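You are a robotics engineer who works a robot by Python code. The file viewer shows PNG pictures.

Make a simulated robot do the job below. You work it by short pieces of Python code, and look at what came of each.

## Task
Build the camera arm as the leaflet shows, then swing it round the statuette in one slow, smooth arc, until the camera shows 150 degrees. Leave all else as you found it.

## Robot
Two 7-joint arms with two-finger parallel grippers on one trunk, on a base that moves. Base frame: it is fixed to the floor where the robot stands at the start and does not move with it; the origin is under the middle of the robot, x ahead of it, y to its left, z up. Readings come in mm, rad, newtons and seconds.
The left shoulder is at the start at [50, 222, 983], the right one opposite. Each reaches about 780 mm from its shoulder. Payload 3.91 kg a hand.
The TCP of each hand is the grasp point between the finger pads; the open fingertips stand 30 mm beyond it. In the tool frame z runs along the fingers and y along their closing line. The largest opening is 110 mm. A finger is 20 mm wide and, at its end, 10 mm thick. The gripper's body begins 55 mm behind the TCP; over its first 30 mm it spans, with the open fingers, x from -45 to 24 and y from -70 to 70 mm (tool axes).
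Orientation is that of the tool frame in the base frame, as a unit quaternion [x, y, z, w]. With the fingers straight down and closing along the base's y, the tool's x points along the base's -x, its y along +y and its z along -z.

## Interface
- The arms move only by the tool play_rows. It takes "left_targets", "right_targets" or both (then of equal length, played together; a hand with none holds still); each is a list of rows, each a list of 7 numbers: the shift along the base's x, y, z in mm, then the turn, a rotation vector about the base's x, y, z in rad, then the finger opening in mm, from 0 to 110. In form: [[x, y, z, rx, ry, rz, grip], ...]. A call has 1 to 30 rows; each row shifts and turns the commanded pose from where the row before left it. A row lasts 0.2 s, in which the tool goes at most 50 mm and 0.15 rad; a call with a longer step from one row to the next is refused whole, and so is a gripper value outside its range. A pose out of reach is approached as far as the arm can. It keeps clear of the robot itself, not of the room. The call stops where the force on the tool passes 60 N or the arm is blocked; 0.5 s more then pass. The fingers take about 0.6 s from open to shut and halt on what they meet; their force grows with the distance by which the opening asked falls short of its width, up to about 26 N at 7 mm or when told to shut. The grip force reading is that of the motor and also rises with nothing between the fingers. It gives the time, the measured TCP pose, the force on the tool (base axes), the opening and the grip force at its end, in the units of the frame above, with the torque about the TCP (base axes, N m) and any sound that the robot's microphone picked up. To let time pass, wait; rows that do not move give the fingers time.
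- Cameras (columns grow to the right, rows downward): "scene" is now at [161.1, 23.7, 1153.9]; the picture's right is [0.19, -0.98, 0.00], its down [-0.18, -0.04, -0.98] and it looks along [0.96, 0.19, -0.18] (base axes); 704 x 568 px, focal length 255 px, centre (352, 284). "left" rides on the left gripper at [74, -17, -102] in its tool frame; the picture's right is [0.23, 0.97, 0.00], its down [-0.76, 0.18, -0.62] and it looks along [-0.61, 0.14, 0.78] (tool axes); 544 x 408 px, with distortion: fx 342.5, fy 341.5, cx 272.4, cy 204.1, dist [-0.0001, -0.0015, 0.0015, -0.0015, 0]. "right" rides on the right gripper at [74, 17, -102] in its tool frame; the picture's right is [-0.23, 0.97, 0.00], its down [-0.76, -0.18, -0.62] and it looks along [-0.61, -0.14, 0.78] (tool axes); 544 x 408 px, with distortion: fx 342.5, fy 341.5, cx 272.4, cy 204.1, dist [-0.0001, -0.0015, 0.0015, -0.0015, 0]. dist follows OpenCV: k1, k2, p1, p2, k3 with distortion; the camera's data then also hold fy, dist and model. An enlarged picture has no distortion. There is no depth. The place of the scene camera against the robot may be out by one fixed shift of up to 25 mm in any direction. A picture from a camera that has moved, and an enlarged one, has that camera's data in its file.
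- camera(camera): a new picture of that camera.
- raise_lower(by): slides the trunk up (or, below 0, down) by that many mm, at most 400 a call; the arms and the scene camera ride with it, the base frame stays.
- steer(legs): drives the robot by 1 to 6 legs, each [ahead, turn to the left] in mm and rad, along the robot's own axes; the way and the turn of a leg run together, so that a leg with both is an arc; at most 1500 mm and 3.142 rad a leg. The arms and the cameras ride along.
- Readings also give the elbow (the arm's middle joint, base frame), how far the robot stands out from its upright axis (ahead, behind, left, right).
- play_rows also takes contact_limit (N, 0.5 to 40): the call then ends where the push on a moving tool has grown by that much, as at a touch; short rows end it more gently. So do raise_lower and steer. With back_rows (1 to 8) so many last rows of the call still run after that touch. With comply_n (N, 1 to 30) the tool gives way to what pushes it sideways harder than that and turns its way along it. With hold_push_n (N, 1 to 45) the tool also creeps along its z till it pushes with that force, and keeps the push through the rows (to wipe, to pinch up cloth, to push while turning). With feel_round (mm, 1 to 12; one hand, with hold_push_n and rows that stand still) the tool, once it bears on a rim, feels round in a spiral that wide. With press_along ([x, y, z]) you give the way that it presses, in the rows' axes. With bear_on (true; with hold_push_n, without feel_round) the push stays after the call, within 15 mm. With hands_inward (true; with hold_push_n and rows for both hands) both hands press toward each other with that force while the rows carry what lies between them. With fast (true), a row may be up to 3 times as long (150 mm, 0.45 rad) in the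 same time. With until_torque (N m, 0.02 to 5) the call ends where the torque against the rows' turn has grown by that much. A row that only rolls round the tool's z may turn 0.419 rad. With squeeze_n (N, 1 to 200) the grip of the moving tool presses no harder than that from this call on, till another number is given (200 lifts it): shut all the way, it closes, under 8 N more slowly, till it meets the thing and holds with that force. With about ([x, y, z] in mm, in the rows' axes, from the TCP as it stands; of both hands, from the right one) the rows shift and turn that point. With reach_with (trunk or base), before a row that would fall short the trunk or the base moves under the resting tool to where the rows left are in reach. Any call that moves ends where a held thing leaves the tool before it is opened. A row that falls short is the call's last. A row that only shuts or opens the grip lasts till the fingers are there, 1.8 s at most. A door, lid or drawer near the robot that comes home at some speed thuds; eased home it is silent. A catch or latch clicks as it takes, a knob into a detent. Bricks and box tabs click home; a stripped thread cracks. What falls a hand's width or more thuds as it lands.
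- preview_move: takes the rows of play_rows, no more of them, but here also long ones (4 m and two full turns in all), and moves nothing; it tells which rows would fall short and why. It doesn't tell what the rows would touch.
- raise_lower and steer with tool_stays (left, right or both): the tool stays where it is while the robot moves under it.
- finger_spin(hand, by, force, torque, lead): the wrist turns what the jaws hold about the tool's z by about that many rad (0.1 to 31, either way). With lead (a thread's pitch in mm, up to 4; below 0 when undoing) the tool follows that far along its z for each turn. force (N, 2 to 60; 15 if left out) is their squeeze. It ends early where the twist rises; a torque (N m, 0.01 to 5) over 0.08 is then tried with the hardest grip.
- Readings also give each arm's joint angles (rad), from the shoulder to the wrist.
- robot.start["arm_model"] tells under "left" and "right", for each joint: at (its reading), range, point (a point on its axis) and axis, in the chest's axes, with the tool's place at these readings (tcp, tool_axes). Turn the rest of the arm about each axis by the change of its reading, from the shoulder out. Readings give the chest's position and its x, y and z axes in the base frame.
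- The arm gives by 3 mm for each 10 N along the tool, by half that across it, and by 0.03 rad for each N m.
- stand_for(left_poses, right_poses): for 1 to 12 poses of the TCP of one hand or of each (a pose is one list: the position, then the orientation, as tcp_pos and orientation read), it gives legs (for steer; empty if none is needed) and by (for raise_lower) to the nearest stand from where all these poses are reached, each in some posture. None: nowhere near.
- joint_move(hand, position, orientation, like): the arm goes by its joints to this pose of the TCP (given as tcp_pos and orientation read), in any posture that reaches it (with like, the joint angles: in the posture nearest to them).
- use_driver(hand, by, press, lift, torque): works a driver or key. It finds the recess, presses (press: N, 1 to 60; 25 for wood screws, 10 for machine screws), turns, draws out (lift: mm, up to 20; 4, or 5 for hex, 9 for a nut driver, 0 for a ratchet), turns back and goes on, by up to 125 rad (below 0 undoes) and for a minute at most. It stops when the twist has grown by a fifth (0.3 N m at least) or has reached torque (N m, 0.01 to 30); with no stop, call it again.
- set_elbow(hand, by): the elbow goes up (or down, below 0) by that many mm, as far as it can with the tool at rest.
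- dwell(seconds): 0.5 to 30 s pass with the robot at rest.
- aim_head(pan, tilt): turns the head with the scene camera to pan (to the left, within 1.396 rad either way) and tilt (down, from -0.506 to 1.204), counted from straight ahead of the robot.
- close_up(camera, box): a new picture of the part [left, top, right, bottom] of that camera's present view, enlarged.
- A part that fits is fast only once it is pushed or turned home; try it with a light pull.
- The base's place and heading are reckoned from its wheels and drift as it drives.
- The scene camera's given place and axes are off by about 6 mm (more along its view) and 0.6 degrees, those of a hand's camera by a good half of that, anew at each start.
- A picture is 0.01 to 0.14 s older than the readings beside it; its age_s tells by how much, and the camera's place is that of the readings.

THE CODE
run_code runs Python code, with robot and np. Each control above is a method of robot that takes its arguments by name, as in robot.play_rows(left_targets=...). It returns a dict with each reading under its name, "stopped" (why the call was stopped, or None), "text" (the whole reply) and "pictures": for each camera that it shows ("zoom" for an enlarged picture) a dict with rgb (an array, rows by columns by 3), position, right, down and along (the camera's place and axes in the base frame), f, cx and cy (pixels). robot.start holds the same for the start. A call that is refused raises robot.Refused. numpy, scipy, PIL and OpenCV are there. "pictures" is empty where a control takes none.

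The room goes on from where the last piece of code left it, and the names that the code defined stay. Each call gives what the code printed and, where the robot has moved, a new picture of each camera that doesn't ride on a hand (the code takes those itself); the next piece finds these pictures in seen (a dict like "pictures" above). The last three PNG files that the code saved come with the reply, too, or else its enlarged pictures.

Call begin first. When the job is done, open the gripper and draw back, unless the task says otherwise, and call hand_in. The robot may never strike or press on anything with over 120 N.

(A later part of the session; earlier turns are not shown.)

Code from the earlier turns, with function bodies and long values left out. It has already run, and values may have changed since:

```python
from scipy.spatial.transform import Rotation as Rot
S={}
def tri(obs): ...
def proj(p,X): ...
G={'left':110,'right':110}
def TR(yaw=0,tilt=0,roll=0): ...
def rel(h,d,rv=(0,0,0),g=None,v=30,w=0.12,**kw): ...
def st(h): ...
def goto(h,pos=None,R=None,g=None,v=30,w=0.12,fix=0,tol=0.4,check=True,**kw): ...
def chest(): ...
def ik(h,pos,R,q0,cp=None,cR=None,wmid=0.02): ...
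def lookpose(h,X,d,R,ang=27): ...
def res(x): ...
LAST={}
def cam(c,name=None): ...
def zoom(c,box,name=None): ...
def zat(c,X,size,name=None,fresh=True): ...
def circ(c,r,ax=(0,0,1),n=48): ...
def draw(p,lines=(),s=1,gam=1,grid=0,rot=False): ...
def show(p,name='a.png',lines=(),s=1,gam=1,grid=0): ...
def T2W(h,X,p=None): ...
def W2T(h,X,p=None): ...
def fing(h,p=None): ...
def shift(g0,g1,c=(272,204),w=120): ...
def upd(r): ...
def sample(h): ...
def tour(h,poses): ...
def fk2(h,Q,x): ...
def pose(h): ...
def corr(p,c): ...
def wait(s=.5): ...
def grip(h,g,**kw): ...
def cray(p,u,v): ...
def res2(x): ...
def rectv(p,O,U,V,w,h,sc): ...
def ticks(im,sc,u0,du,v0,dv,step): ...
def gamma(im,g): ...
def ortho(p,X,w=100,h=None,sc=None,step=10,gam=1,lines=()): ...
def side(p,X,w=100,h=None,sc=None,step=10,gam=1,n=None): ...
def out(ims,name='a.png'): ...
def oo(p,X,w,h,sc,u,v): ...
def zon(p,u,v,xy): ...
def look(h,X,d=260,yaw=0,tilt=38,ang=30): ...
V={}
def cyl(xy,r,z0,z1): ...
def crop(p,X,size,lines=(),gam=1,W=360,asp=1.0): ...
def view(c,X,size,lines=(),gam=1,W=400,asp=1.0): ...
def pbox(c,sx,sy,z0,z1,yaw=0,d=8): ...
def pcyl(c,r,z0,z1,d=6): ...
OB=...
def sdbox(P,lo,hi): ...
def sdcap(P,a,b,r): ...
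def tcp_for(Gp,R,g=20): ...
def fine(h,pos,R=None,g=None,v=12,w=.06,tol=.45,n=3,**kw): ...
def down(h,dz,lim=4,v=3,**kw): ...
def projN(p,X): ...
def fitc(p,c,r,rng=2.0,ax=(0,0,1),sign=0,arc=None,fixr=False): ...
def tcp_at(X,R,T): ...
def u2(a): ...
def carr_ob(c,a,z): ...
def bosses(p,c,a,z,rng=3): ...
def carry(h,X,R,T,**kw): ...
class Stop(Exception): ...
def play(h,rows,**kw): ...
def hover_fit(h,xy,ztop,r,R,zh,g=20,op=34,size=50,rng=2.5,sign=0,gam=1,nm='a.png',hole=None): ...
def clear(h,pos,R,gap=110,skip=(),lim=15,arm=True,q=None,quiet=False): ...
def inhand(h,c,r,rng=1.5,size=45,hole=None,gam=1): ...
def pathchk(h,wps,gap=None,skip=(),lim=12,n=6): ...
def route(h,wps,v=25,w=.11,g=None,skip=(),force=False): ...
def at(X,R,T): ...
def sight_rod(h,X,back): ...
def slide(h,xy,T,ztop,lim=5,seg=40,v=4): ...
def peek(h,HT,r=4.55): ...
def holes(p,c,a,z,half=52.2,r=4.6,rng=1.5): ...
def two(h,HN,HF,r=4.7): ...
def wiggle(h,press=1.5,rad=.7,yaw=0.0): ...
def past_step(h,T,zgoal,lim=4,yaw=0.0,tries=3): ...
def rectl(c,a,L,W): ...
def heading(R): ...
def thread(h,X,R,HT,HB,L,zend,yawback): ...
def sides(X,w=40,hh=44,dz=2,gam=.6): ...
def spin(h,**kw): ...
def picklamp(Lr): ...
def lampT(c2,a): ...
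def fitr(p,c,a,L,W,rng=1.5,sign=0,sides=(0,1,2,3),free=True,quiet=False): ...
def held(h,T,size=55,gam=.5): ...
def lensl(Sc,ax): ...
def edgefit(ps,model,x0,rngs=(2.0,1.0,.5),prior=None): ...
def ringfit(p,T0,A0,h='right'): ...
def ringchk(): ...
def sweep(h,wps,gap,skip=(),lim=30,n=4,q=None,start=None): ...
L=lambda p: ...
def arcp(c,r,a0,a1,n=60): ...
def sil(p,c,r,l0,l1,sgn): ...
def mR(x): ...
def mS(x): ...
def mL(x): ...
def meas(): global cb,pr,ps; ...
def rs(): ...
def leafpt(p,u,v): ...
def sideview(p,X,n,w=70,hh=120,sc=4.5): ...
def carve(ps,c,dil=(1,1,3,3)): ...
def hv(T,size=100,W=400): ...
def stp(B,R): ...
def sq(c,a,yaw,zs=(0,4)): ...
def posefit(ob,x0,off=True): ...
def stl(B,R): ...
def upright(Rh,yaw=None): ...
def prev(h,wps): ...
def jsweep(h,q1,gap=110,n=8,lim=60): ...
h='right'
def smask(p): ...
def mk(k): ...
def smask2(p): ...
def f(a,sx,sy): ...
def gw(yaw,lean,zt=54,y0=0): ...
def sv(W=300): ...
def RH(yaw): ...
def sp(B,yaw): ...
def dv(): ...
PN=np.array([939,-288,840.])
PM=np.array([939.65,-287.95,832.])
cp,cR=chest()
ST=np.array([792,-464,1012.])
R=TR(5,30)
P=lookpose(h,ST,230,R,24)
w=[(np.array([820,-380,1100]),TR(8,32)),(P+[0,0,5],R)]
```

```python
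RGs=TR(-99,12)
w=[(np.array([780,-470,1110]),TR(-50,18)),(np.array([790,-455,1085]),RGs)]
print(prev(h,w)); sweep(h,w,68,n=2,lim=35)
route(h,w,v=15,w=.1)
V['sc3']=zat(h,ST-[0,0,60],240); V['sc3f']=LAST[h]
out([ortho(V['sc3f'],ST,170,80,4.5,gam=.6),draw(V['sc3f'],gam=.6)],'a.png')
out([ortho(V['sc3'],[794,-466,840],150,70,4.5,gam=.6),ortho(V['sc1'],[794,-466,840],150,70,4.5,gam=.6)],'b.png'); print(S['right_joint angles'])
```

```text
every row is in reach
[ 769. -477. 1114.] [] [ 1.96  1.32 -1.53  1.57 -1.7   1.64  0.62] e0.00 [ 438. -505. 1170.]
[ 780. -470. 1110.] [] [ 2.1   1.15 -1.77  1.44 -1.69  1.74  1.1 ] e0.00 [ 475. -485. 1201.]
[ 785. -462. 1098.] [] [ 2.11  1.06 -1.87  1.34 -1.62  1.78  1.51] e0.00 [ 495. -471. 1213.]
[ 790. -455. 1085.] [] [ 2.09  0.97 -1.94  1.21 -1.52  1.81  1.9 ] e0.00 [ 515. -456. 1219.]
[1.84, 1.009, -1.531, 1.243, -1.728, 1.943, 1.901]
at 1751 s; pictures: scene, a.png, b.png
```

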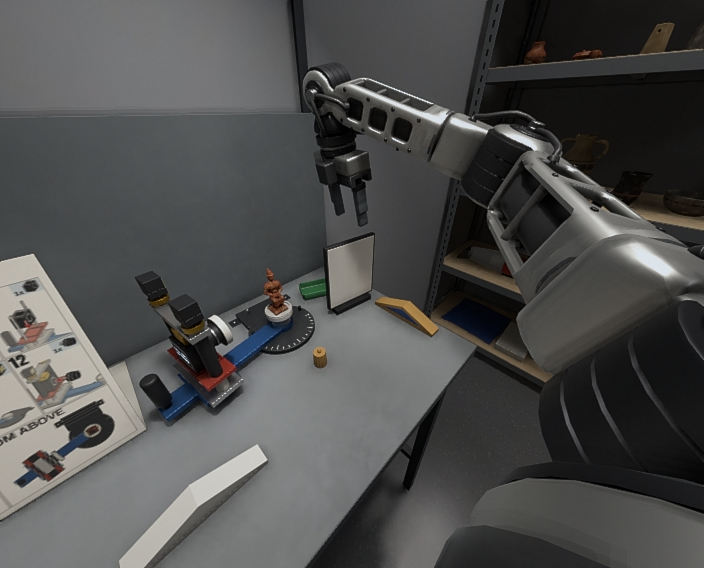

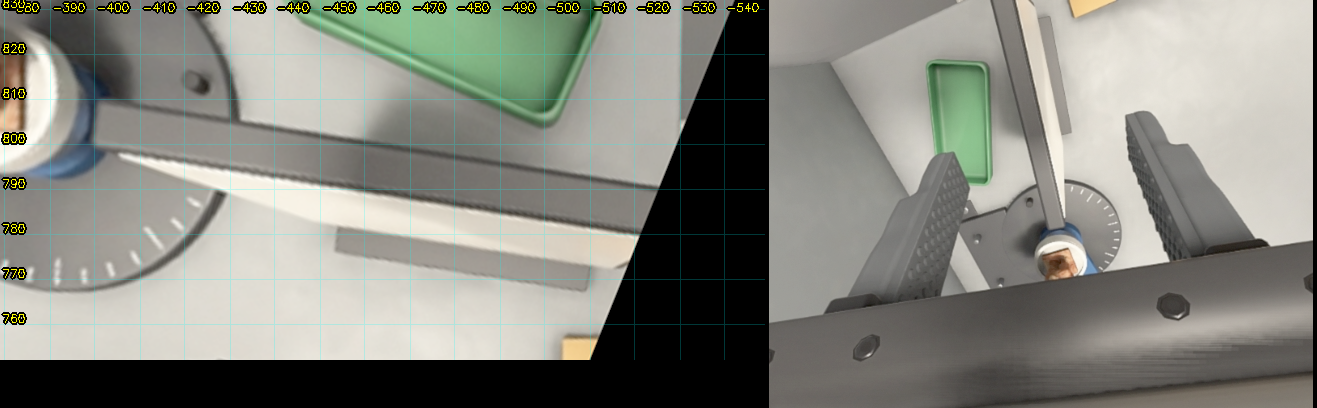

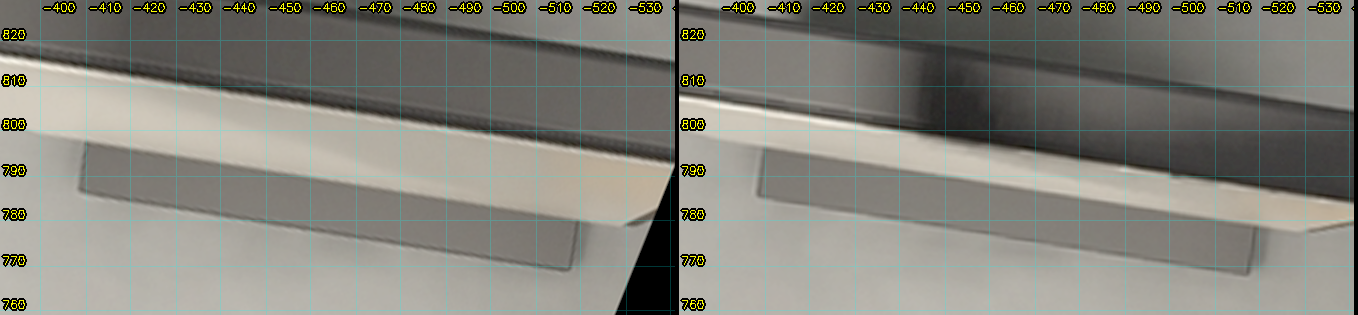

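```python
def pl2(p,X): u,v=proj(p,X); return (p,u,v)
print(tri([(V['sc2'],228,160),pl2(V['sc1'],[799.3,-399.2,1012])]),tri([(V['sc2'],291,505),pl2(V['sc1'],[786.3,-408.2,840])]))
SCB=np.array([794,-465.6,820.]); RSC=Rot.from_euler('z',-9.2,degrees=True)
Rrel=TR(-90,12); Trel=np.array([-.5,1,168.])
RG=RSC*Rrel; PG=SCB+RSC.apply(Trel); print(PG)
def scp(B,yaw=-1,lean=0):
    R=Rot.from_euler('z',yaw,degrees=True)*Rot.from_euler('y',-lean,degrees=True); return (np.array(B,float)+R.apply(Trel),R*Rrel)
for lean in [0,1,2,3]:
    w=[(PG,RG),scp([800,-466,865],-9.2),scp([900,-400,868],-1,4),scp(PM+[0,0,30],-1,lean),scp(PM,-1,lean)]
    print(lean,prev(h,w))
sweep(h,w,30,n=2,lim=25,skip=('screen',))
```

```text
(array([ 799.52, -397.15, 1006.39]), [0.58, 0.58]) (array([ 784.68, -406.58,  824.74]), [2.8, 2.8])
[ 793.67 -464.53  988.  ]
0 right hand would fall short: row 4, 5 (row 4: joint 4 at its end (1 is at the shoulder); short by 11.0 mm and 0.0 rad; the last pose is in reach with the trunk moved by 50.0 mm; with reach_with the robot looks for a place from whi
1 every row is in reach
2 every row is in reach
3 every row is in reach
[ 791. -460. 1036.] [] [ 1.95  1.03 -1.86  1.28 -1.6   1.73  1.94] e0.00 [ 514. -467. 1194.]
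[ 794. -465.  988.] [] [ 1.8   1.05 -1.8   1.29 -1.65  1.65  1.95] e0.00 [ 515. -471. 1171.]
[ 797. -465. 1010.] [] [ 1.87  1.03 -1.84  1.26 -1.62  1.69  1.93] e0.00 [ 518. -467. 1182.]
[ 800. -465. 1033.] [] [ 1.93  1.   -1.87  1.22 -1.59  1.72  1.91] e0.00 [ 521. -463. 1194.]
[ 844. -432. 1034.] [] [ 1.89  0.85 -1.85  1.08 -1.58  1.66  1.86] e0.00 [ 556. -433. 1198.]
[ 888. -399. 1036.] [] [ 1.84  0.68 -1.81  0.89 -1.59  1.62  1.77] e0.00 [ 590. -394. 1196.]
[ 909. -343. 1033.] [] [ 1.81  0.52 -1.82  0.78 -1.55  1.63  1.83] e0.00 [ 615. -354. 1196.]
[ 930. -287. 1030.] [(14, 'wall', 'body')] [ 1.77  0.32 -1.78  0.57 -1.56  1.65  1.82] e0.00 [ 638. -296. 1189.]
[ 930. -287. 1015.] [(14, 'wall', 'body')] [ 1.74  0.33 -1.78  0.6  -1.57  1.63  1.84] e0.00 [ 638. -300. 1182.]
[ 930. -287. 1000.] [(13, 'wall', 'body')] [ 1.71  0.34 -1.77  0.62 -1.59  1.6   1.85] e0.00 [ 638. -303. 1175.]
at 1751 s; pictures: scene
```

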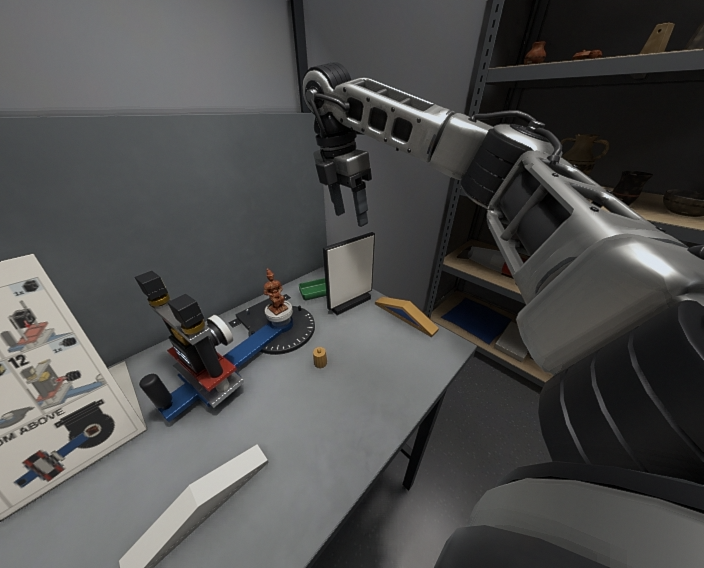

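```python
print(OB['tray'].min(0),OB['tray'].max(0))
r=upd(robot.raise_lower(by=55,tool_stays='both')); print(r['stopped'],S['chest position'])
grip(h,44)
fine(h,PG+[0,0,65],RG,v=8,n=2)
p=zat(h,ST,120); i0=crop(p,ST,100,gam=.6,W=380)[0]
print(fine(h,PG,RG,v=6,contact_limit=3)); st(h)
V['scA']=zat(h,[785,-470,840],160)
grip(h,0,squeeze_n=4); wait(.8); st(h)
V['scB']=zat(h,[785,-470,840],160); ps=zat('scene',ST-[0,0,85],330)
out([i0,draw(LAST[h],gam=.6),crop(ps,ST-[0,0,85],260,gam=.6,W=420)[0]],'a.png')
out([ortho(V[k],[790,-466,840],140,70,4.5,gam=.6) for k in('scA','scB')],'b.png')
```

```text
[ 835.96 -534.25  820.  ] [ 940.04 -395.75  845.  ]
None [303.5, -0.0, 1191.7]
(array([-0.08, -0.15,  0.28]), array([-0.09, -0.27,  0.21]))
right: p=[ 793.75 -464.38  987.72] F=[-0.5, 0.4, 0.7] T=[-0.01, 0.02, -0.02] gap=44.4 gf=0.0 t=1760.2
right: p=[ 793.68 -464.76  987.7 ] F=[-0.4, 0.6, -0.1] T=[0.0, -0.07, 0.0] gap=12.1 gf=3.8 t=1763.7
at 1764 s; pictures: scene, a.png, b.png
```

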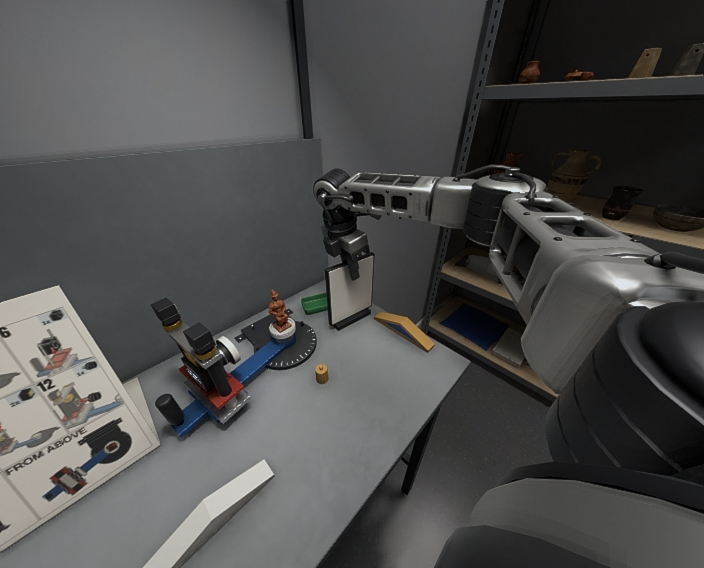

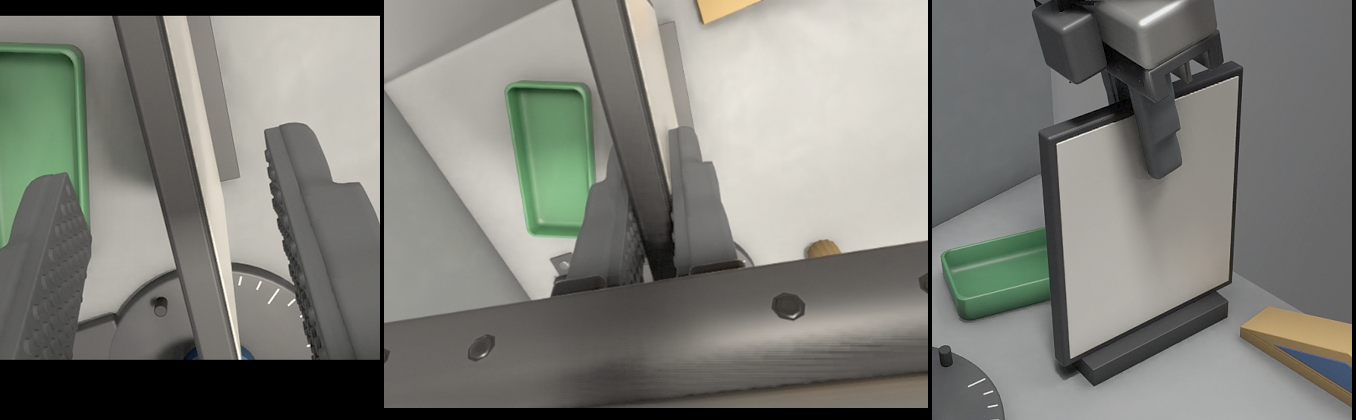

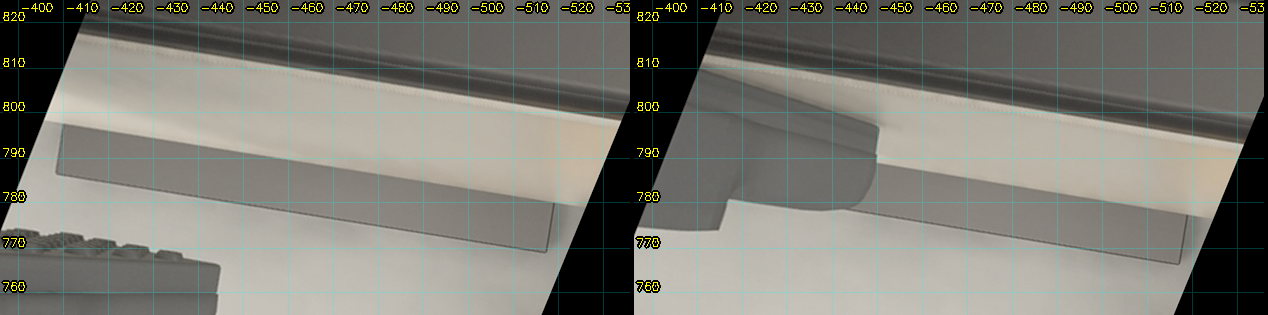

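```python
grip(h,0,squeeze_n=200); wait(.6); st(h)
p0,R0=pose(h); TB=W2T(h,SCB); RSrel=R0.inv()*RSC
def footv(W=330,lines=True):
    "foot seen in the screen's nominal frame; prints the corner and the edge angle"
    p=zat(h,T2W(h,TB+RSrel.apply([-12,-25,20])),95); t,R=p['tool'][h]; Rs=R*RSrel; O=t+R.apply(TB)
    def model(x):
        Rz=Rot.from_euler('z',x[2],degrees=True); c=np.array([x[0],x[1],20])
        e1=c+Rz.apply(np.c_[np.zeros(40),np.linspace(2,62,40),np.zeros(40)]); e2=c+Rz.apply(np.c_[np.linspace(1.5,9,20),np.zeros(20),np.zeros(20)])
        return [(O+Rs.apply(e1),0),(O+Rs.apply(e2),0)]
    x,q=edgefit([p],model,FX,rngs=(4,1.5,.7)); print('foot corner',x,'q%.2f'%q,'gap',S['right_finger_gap'])
    return x,crop(p,O+Rs.apply([-12,-25,20]),85,[m[0] for m in model(x)],gam=.6,W=W)[0]
FX=[-18,-55.3,0]
ims=[footv()[1]]
rel(h,[0,0,4],v=.8); wait(1.5); st(h); ims.append(footv()[1])
rel(h,[0,0,8],v=1.5); wait(2); st(h); ims.append(footv()[1])
out(ims)
```

```text
right: p=[ 793.64 -464.32  987.7 ] F=[-0.1, -0.4, 0.5] T=[0.0, 0.02, 0.0] gap=12.0 gf=26.4 t=1764.9
foot corner [-19.3  -54.55  -0.23] q0.98 gap 12.0
right: p=[ 794.52 -465.11  990.19] F=[-0.4, -0.1, -3.0] T=[-0.05, 0.0, -0.01] gap=12.0 gf=25.7 t=1767.7
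foot corner [-19.29 -54.55  -0.22] q0.97 gap 12.0
right: p=[ 793.95 -464.57  999.1 ] F=[-0.1, 0.2, -3.5] T=[-0.01, -0.02, 0.0] gap=12.0 gf=26.2 t=1771.5
foot corner [-19.27 -54.97  -0.21] q1.00 gap 12.0
at 1772 s; pictures: scene, a.png
```

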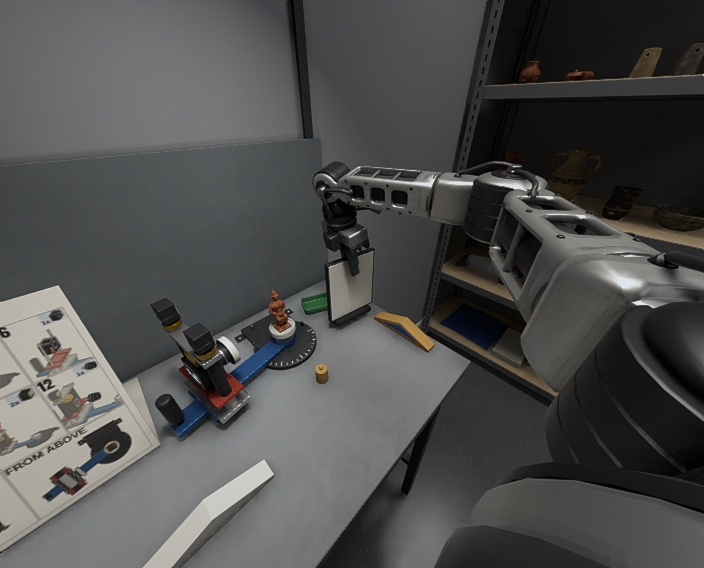

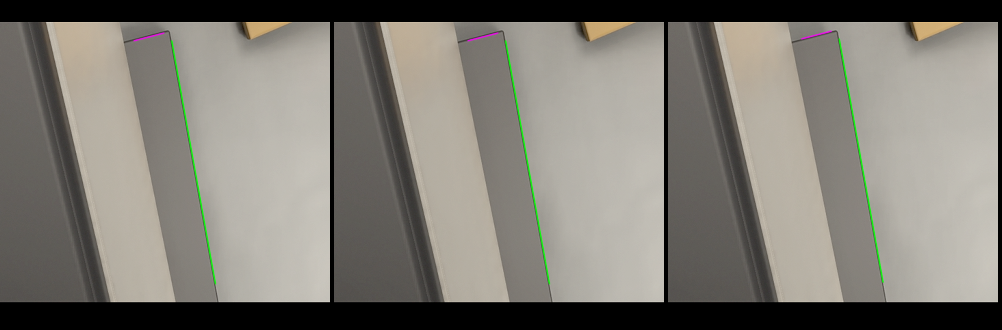

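```python
TB=TB+RSrel.apply([-2.65,.45,0]); RSrel=RSrel*Rot.from_euler('z',-.22,degrees=True); FX=[-16.65,-55.35,0]
def scp(B,yaw=-1,lean=0):
    R=Rot.from_euler('z',yaw,degrees=True)*Rot.from_euler('y',-lean,degrees=True)*RSrel.inv(); return (tcp_at(B,R,TB),R)
OB.pop('screen',None); OB['wall'][:,0]+=2
w=[scp([800,-466,862],-9.2),scp([905,-450,864],-1,3),scp([928,-385,864],-1,3),scp(PM+[-3,0,27],-1,2.5)]
print(prev(h,w+[scp(PM+[0,0,-2],-1,2)])); sweep(h,w+[scp(PM,-1,2)],14,n=2,lim=25)
goto(h,*w[0],v=3); wait(1); x,i0=footv(); assert abs(x[0]-FX[0])<1 and abs(x[1]-FX[1])<2
goto(h,*w[1],v=7,w=.03); x,i1=footv(); st(h)
goto(h,*w[2],v=6,contact_limit=4); x,i2=footv(); st(h)
upd(robot.aim_head(pan=-0.55,tilt=0.65))
out([i0,i1,i2]); print(S['right_joint angles'])
```

```text
every row is in reach
[ 798. -465. 1014.] [] [ 1.72  1.04 -1.77  1.27 -1.67  1.61  1.95] e0.00 [ 520. -469. 1212.]
[ 802. -466. 1030.] [] [ 1.76  1.02 -1.79  1.24 -1.65  1.63  1.93] e0.00 [ 523. -466. 1220.]
[ 850. -457. 1031.] [] [ 1.72  0.86 -1.77  1.   -1.65  1.58  1.79] e0.00 [ 561. -435. 1219.]
[ 898. -449. 1032.] [] [ 1.67  0.65 -1.71  0.64 -1.67  1.53  1.58] e0.00 [ 602. -386. 1212.]
[ 910. -417. 1032.] [] [ 1.67  0.58 -1.72  0.63 -1.66  1.54  1.64] e0.00 [ 613. -369. 1213.]
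[ 921. -384. 1032.] [(24, 'wall', 'body')] [ 1.66  0.5  -1.72  0.58 -1.65  1.55  1.67] e0.00 [ 624. -347. 1213.]
[ 926. -336. 1029.] [(19, 'wall', 'body')] [ 1.66  0.43 -1.74  0.62 -1.63  1.56  1.77] e0.00 [ 632. -328. 1214.]
[ 931. -287. 1027.] [(13, 'wall', 'body')] [ 1.66  0.33 -1.75  0.59 -1.61  1.57  1.85] e0.00 [ 641. -301. 1213.]
[ 934. -287. 1013.] [(11, 'wall', 'body')] [ 1.63  0.31 -1.73  0.55 -1.63  1.56  1.83] e0.00 [ 643. -295. 1204.]
[ 936. -287. 1000.] [(9, 'wall', 'body')] [ 1.59  0.29 -1.71  0.5  -1.65  1.54  1.81] e0.00 [ 645. -287. 1195.]
foot corner [-16.38 -55.46   0.01] q1.00 gap 12.0
foot corner [-16.4  -55.09   0.06] q0.88 gap 12.0
right: p=[ 898.82 -449.14 1030.55] F=[0.1, 0.8, -3.1] T=[0.01, 0.01, 0.0] gap=12.0 gf=25.8 t=1778.4
foot corner [-16.42 -55.48  -0.02] q0.97 gap 12.0
right: p=[ 920.77 -386.33 1031.36] F=[0.2, 0.4, -3.6] T=[0.02, -0.01, -0.01] gap=12.0 gf=26.0 t=1781.6
[1.613, 0.497, -1.555, 0.564, -1.794, 1.593, 1.651]
at 1783 s; pictures: scene, a.png
```

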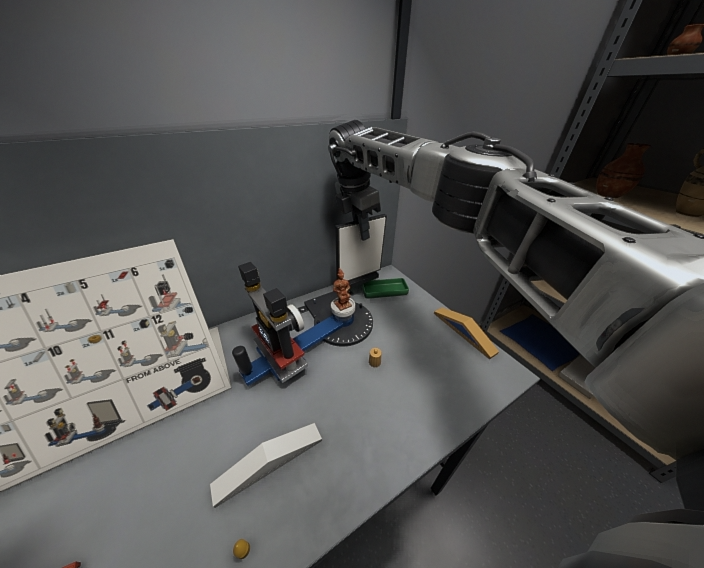

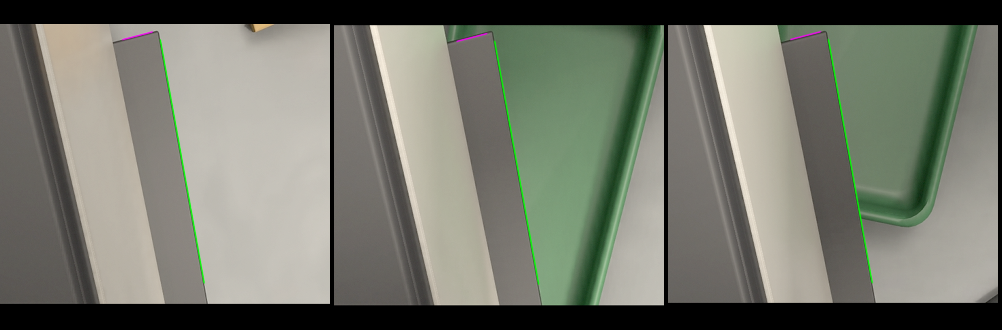

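```python
TB=TB+RSrel.apply([.25,0,0]); FX=[-16.65,-55.35,0]
goto(h,*w[3],v=5,contact_limit=4)
print(fine(h,*scp(PM+[0,0,21],-1,2),v=1.5,contact_limit=3)); st(h); print(T2W(h,TB))
def fl(p):
    t,R=p['tool'][h]; Rs=R*RSrel; O=t+R.apply(TB)
    return [O+Rs.apply([[-16.65,-55.35,z_],[16.65,-55.35,z_],[16.65,55.35,z_],[-16.65,55.35,z_],[-16.65,-55.35,z_]]) for z_ in(0,20)]
plate=np.array([[894.5,-228,832],[962,-229,832],[960,-348.2,832],[892.5,-347,832]])
pins=[np.array([940.3,-251.8]),np.array([939,-324.1])]
def pinv():
    p=zat(h,[915,-320,835],130); ps=zat('scene',[935,-262,845],120)
    Ls=lambda p:fl(p)+[plate]+[np.array([[*c,832],[*c,847]]) for c in pins]
    return [crop(p,[915,-320,835],100,Ls(p),gam=.5,W=560)[0],crop(ps,[935,-262,845],95,Ls(ps),gam=.45,W=560)[0]]
out(pinv())
```

```text
(array([ 0.21,  0.47, -0.42]), array([ 0.01, -0.18,  0.07]))
right: p=[ 935.44 -287.58 1021.08] F=[0.2, -0.1, -3.8] T=[0.0, 0.02, -0.02] gap=12.0 gf=26.0 t=1790.9
[ 938.91 -288.44  853.4 ]
at 1791 s; pictures: scene, a.png
```

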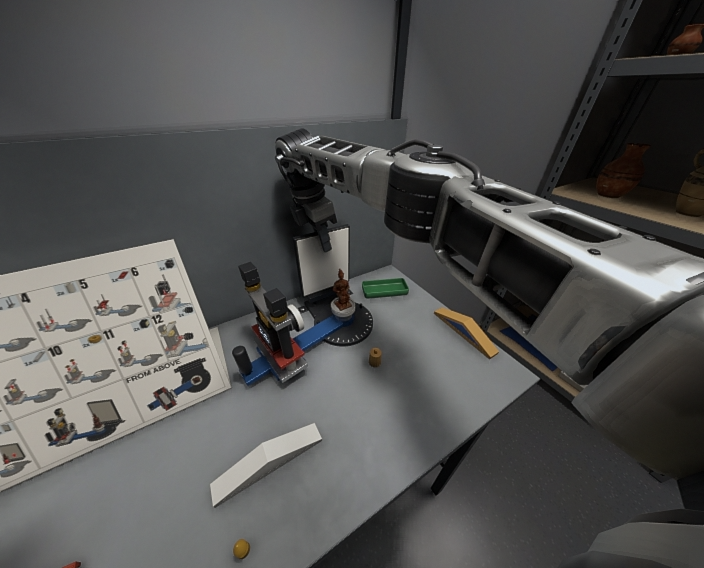

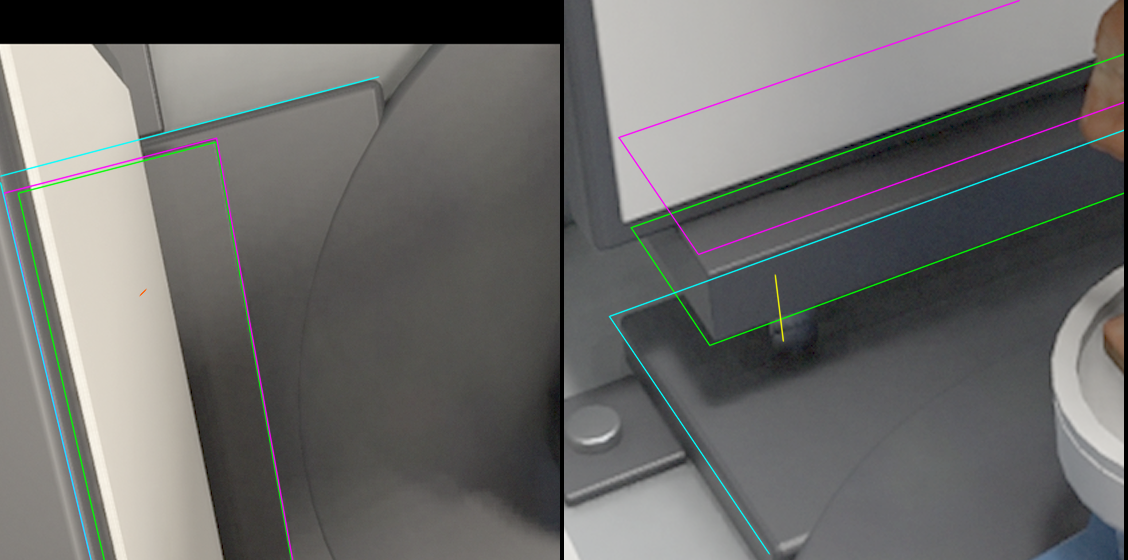

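```python
fine(h,*scp(PM+[0,.2,18],-1,2),v=1,contact_limit=3,n=2); print(T2W(h,TB))
down(h,12,lim=3,v=.7); print(T2W(h,TB)); out(pinv()); st(h)
```

```text
[ 939.82 -288.31  849.68]
  went down 11.8 of 12.0 [-0.5, 0.4, -4.4] [0.04, 0.06, -0.01]
[ 938.95 -287.73  837.84]
right: p=[ 934.57 -286.24 1005.49] F=[-0.5, 0.4, -4.4] T=[0.04, 0.06, -0.01] gap=12.0 gf=25.6 t=1797.2
at 1797 s; pictures: scene, a.png
```

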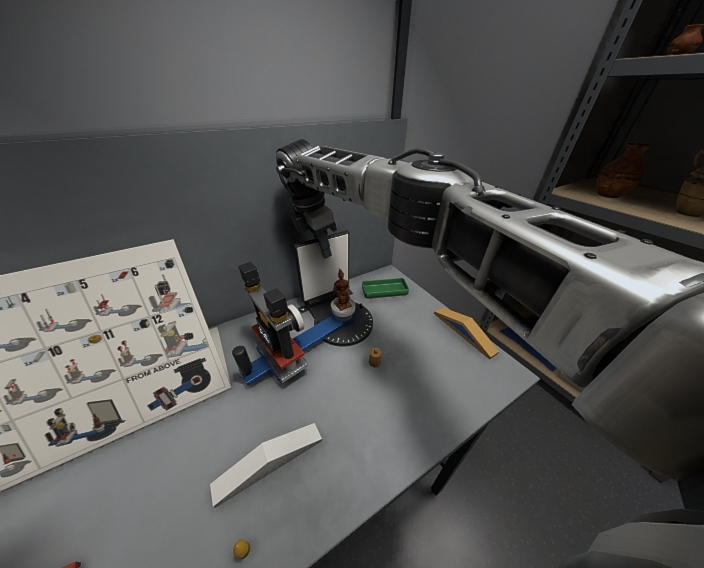

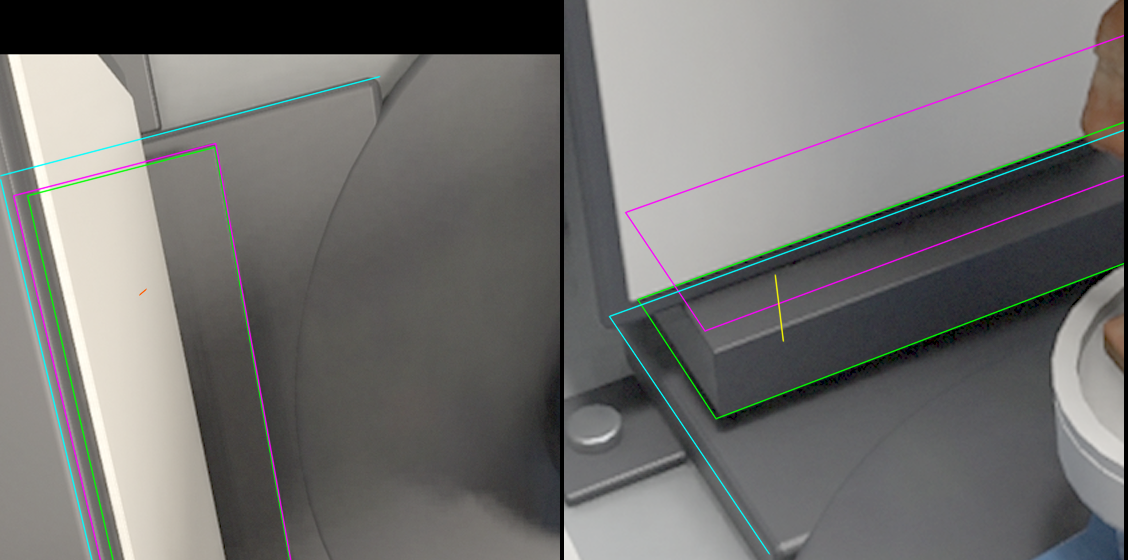

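```python
B_=T2W(h,TB)
goto(h,*scp([B_[0]+.3,B_[1],836],-1,1.2),v=.8,w=.004,contact_limit=3,check=False); st(h); print(T2W(h,TB))
r=down(h,8,lim=6,v=.6); print(T2W(h,TB)); print(r['text'][:200]); out(pinv()); st(h)
```

```text
right: p=[ 937.49 -287.1  1003.36] F=[-0.2, -1.1, -3.2] T=[-0.09, 0.0, -0.01] gap=12.0 gf=26.4 t=1798.7
[ 938.92 -287.15  835.65]
STOP right stopped in row 12 (right hand): the force on the tool changed by as much as was asked; the commanded pose now lies on the row's line, as far along as 
  went down 3.8 of 8.0 [0.4, 0.1, -1.7] [-0.14, 0.0, -0.01]
[ 939.23 -287.59  831.89]
clock: 1801.5
left_tcp_pos: [680.2, 419.8, 1110.1]
left_orientation: [0.985, 0.0, 0.173, -0.001]
left_wrist_force: [0.6, 0.6, 0.6]
left_torque: [0.0, -0.01, -0.01]
left_finger_gap: 67.5
left_grip_forc
right: p=[ 937.81 -286.85  999.6 ] F=[0.4, 0.1, -1.7] T=[-0.14, 0.0, -0.01] gap=12.0 gf=25.7 t=1801.5
at 1802 s; pictures: scene, a.png
```

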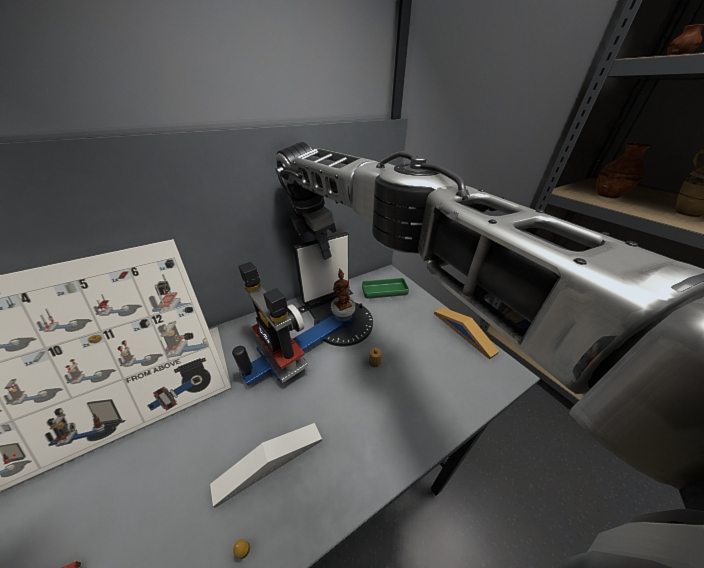

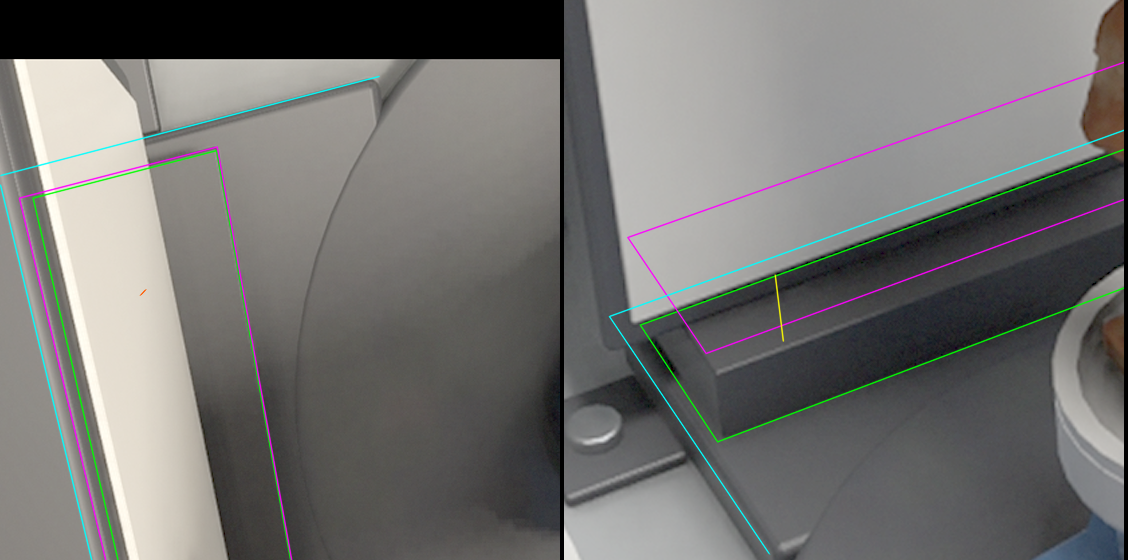

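```python
B_=T2W(h,TB)
goto(h,*scp([B_[0],B_[1],831.6],-1,.6),v=.5,w=.003,contact_limit=6,check=False); st(h)
r=down(h,3,lim=12,v=.4); print(T2W(h,TB))
grip(h,0,squeeze_n=4); wait(.5); st(h)
play(h,[[0,0,0,0,0,0,g_] for g_ in (17,22,28,30)]); G[h]=30; st(h)
ims=pinv()
r=rel(h,[-4,0,62],v=5,contact_limit=3,squeeze_n=200); st(h)
out(ims)
```

```text
right: p=[ 938.83 -286.93  999.78] F=[-0.7, 0.9, 0.3] T=[-0.24, 0.21, -0.05] gap=12.0 gf=26.1 t=1802.5
  went down 0.2 of 3.0 [-1.1, 0.0, 4.2] [-0.14, 0.22, -0.05]
[ 939.56 -287.58  831.85]
right: p=[ 939.78 -286.6  1000.15] F=[0.0, -0.9, 3.8] T=[-0.05, 0.09, 0.01] gap=12.1 gf=5.5 t=1805.6
right: p=[ 939.77 -286.26 1000.13] F=[0.3, -0.7, -0.6] T=[-0.01, 0.03, 0.03] gap=27.9 gf=0.0 t=1807.4
right: p=[ 934.83 -287.17 1058.5 ] F=[1.0, -0.6, 1.0] T=[-0.02, 0.04, 0.01] gap=30.0 gf=0.1 t=1810.4
at 1810 s; pictures: scene, a.png
```

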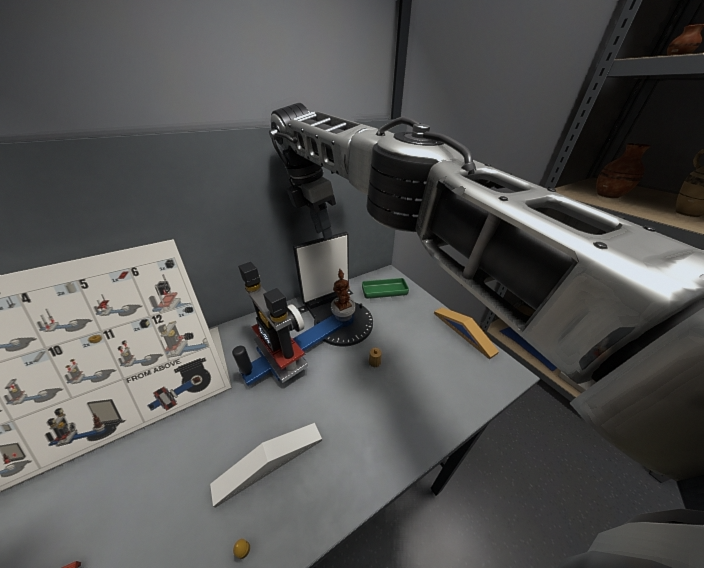

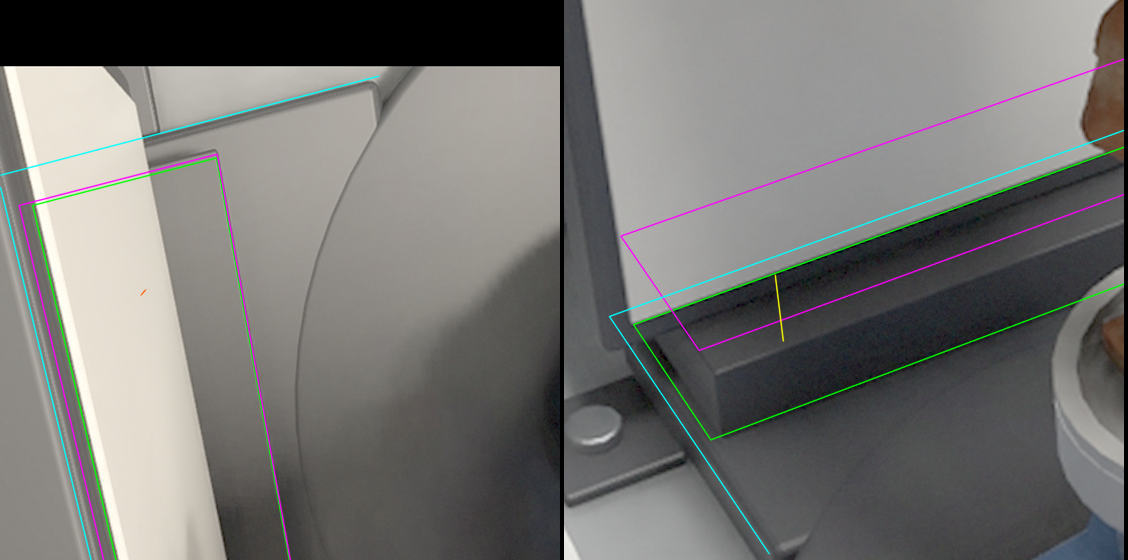

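```python
OB['screen']=np.vstack([pbox([939.6,-288],13,136,848,1024,yaw=-1),pbox([939.6,-288],34,112,832,848,yaw=-1)])
rel(h,[-5,0,25],v=6,contact_limit=3)
w=[(np.array([850,-300,1110]),TR(-80,10)),(np.array([700,-400,1060]),TR(-10,22))]
print(prev(h,w)); sweep(h,w,30,n=2,lim=25)
route(h,w,v=20); grip(h,90)
upd(robot.aim_head(pan=-0.45,tilt=0.8))
ps=zat('scene',[800,-230,890],480); out([draw(ps,gam=.65)],'a.png')
p=cam(h); V['sw1']=p; out([draw(p,gam=.7)],'b.png')
```

```text
every row is in reach
[ 890. -293. 1097.] [] [ 1.88  0.5  -1.88  0.92 -1.45  1.66  1.86] e0.00 [ 614. -347. 1267.]
[ 850. -300. 1110.] [] [ 1.97  0.66 -1.91  1.21 -1.42  1.66  1.89] e0.00 [ 583. -390. 1281.]
[ 775. -350. 1085.] [] [ 2.06  1.09 -1.94  1.78 -1.62  1.52  1.45] e0.00 [ 494. -477. 1257.]
[ 700. -400. 1060.] [] [ 1.03  1.56 -0.87  2.1  -1.75  1.43  0.72] e0.00 [ 377. -520. 1193.]
  goto err right [2.45 1.13 1.66] [ 0.01  0.54 -0.3 ]
at 1818 s; pictures: scene, a.png, b.png
```

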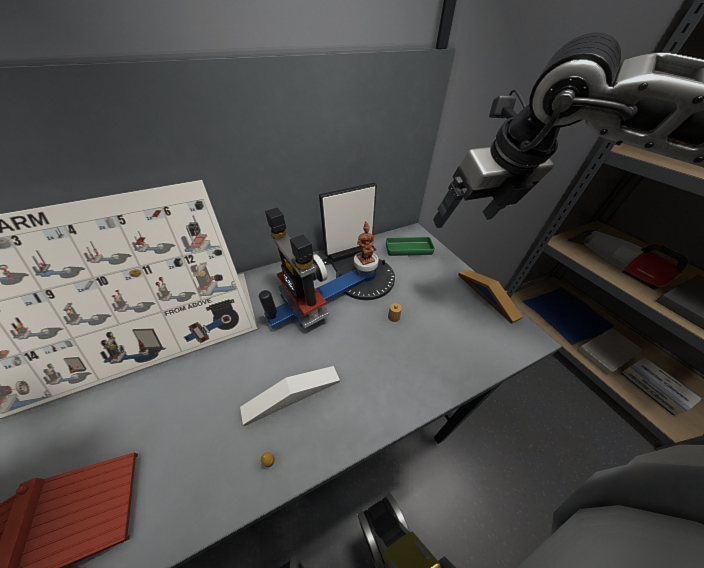

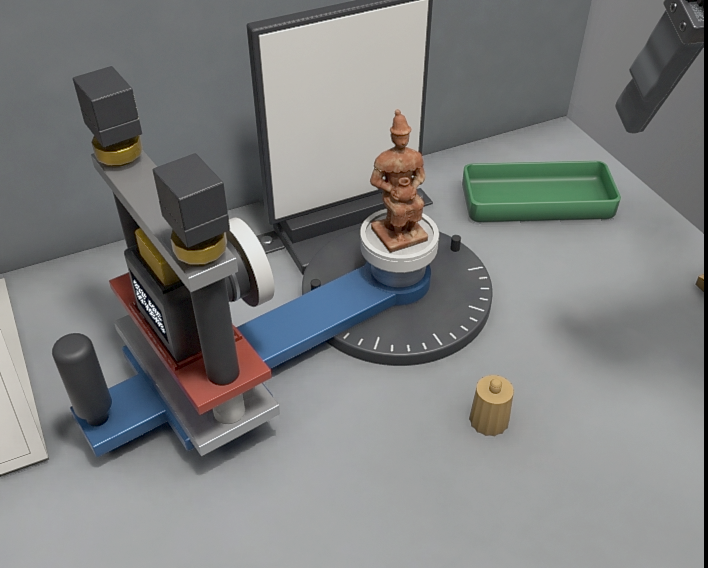

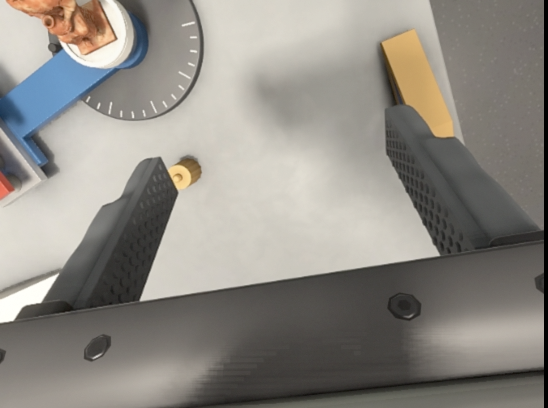

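```python
R=TR(0,22); P=lookpose(h,[680,-520,835],290,R,22); print(P)
w=[(P,R)]; print(prev(h,w)); sweep(h,w,90,n=2,lim=25); route(h,w,v=20); grip(h,110)
V['po1']=zat(h,[680,-520,835],230); V['po1f']=LAST[h]
upd(robot.aim_head(pan=-0.9,tilt=0.8)); V['po2']=zat('scene',[670,-520,835],230)
out([ortho(V['po1f'],[665,-520,828],90,210,3.4,gam=.8),ortho(V['po2'],[665,-520,820],90,210,3.4,gam=.8),draw(V['po2'],gam=.7,grid=50)])
```

```text
[ 649.6  -543.21  999.91]
every row is in reach
[ 675. -473. 1030.] [] [ 1.16  1.77 -1.17  2.   -1.63  1.18  0.37] e0.00 [ 321. -518. 1215.]
[ 650. -543. 1000.] [] [ 0.87  1.89 -1.12  1.81 -1.4   0.93 -0.06] e0.00 [ 301. -510. 1247.]
at 1822 s; pictures: scene, a.png
```

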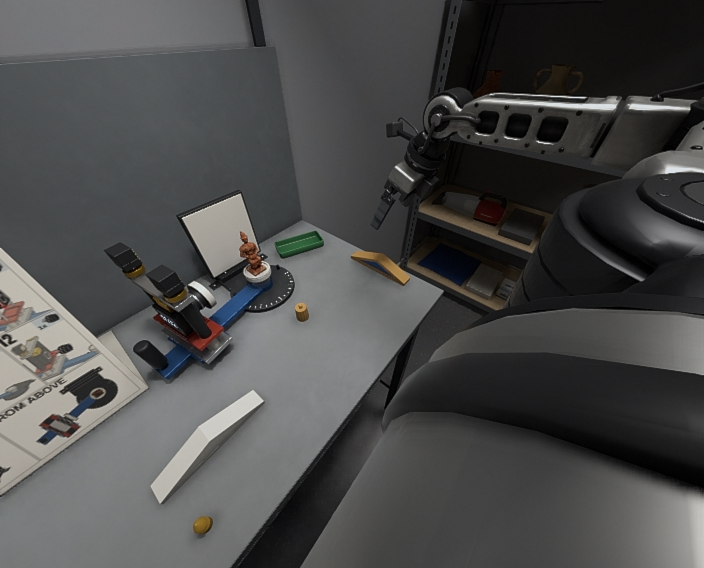

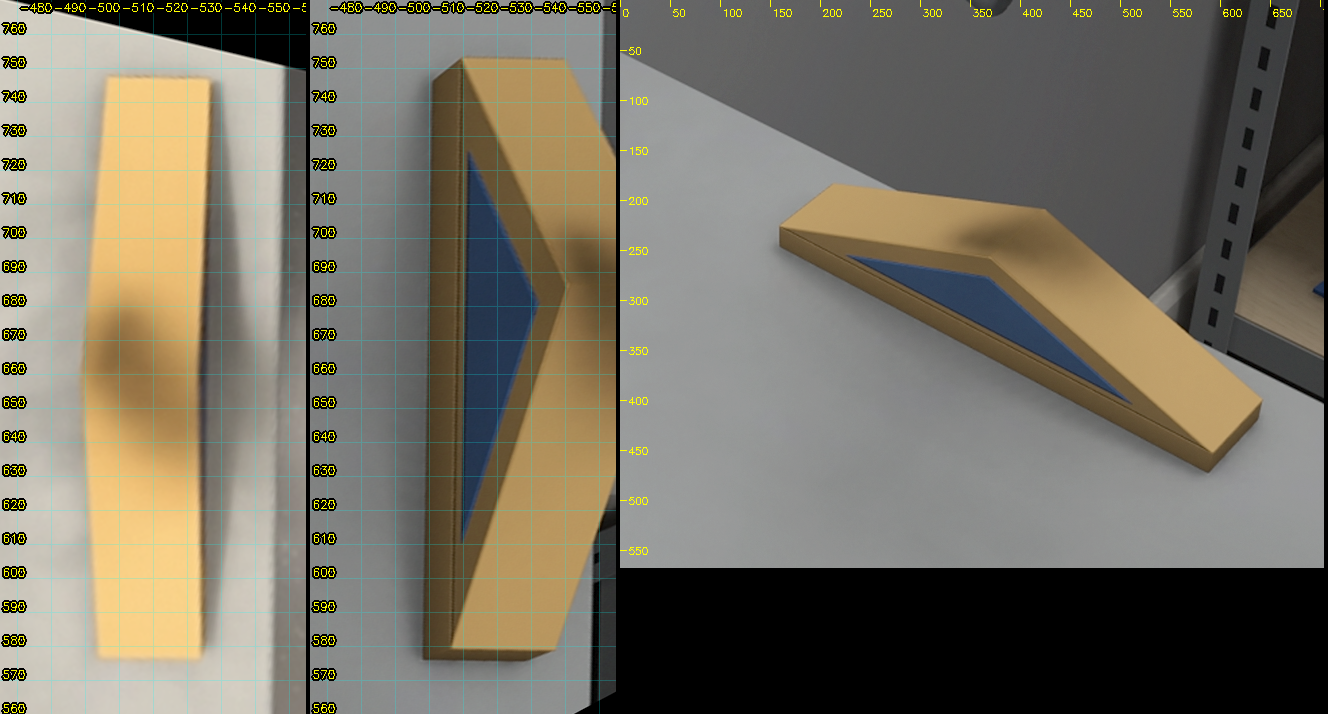

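```python
PO=np.array([662,-520.2,842.]); RO=TR(-1,22); P=tcp_for(PO,RO,18); zt=RO.apply([0,0,1])
grip(h,56)
w=[(P-zt*50,RO),(P,RO),(P+[-38,-8,2],RO)]; print(prev(h,w)); sweep(h,w,56,n=1,lim=20,skip=('pedO',))
goto(h,*w[0],v=15); print(fine(h,P,RO,v=6,contact_limit=3,n=2)); st(h)
grip(h,0,squeeze_n=5); wait(.5); grip(h,0,squeeze_n=200); st(h)
POgrasp=pose(h)
i0=view(h,PO,120,gam=.8)[0]
rel(h,[0,0,3],v=1); wait(.5); st(h)
fine(h,POgrasp[0]+[-38,-8,2.5],RO,v=3,contact_limit=5,n=1)
down(h,5,lim=3,v=.7); print(pose(h)[0]-POgrasp[0])
i1=view(h,PO+[-38,-8,0],120,gam=.8)[0]
out([i0,i1])
```

```text
every row is in reach
[ 637. -520.  905.] [] [ 1.01  1.81 -1.49  1.88 -1.64  0.7   0.12] e0.00 [ 311. -517. 1217.]
[ 655. -520.  859.] [(7, 'table', 'f-')] [ 0.53  1.69 -1.17  1.76 -1.66  0.55  0.17] e0.00 [ 352. -521. 1206.]
[ 617. -528.  861.] [(9, 'table', 'f-')] [ 0.27  1.83 -1.07  1.82 -1.54  0.37  0.12] e0.00 [ 347. -516. 1246.]
(array([ 0.94, -0.14, -0.43]), array([ 0.1 ,  0.28, -0.02]))
right: p=[ 654.32 -519.94  859.12] F=[-0.3, 0.7, -0.1] T=[0.0, 0.0, -0.04] gap=55.5 gf=0.1 t=1828.1
right: p=[ 653.46 -520.88  859.13] F=[-0.9, -0.2, 0.7] T=[0.05, 0.03, -0.01] gap=29.9 gf=25.7 t=1831.5
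right: p=[ 653.85 -520.66  860.59] F=[-0.2, 0.1, -2.1] T=[0.02, 0.01, -0.04] gap=29.8 gf=25.1 t=1832.7
  went down 2.6 of 5.0 [-0.5, -0.3, -0.8] [-0.02, -0.13, -0.01]
[-37.41  -8.61   0.15]
at 1838 s; pictures: scene, a.png
```

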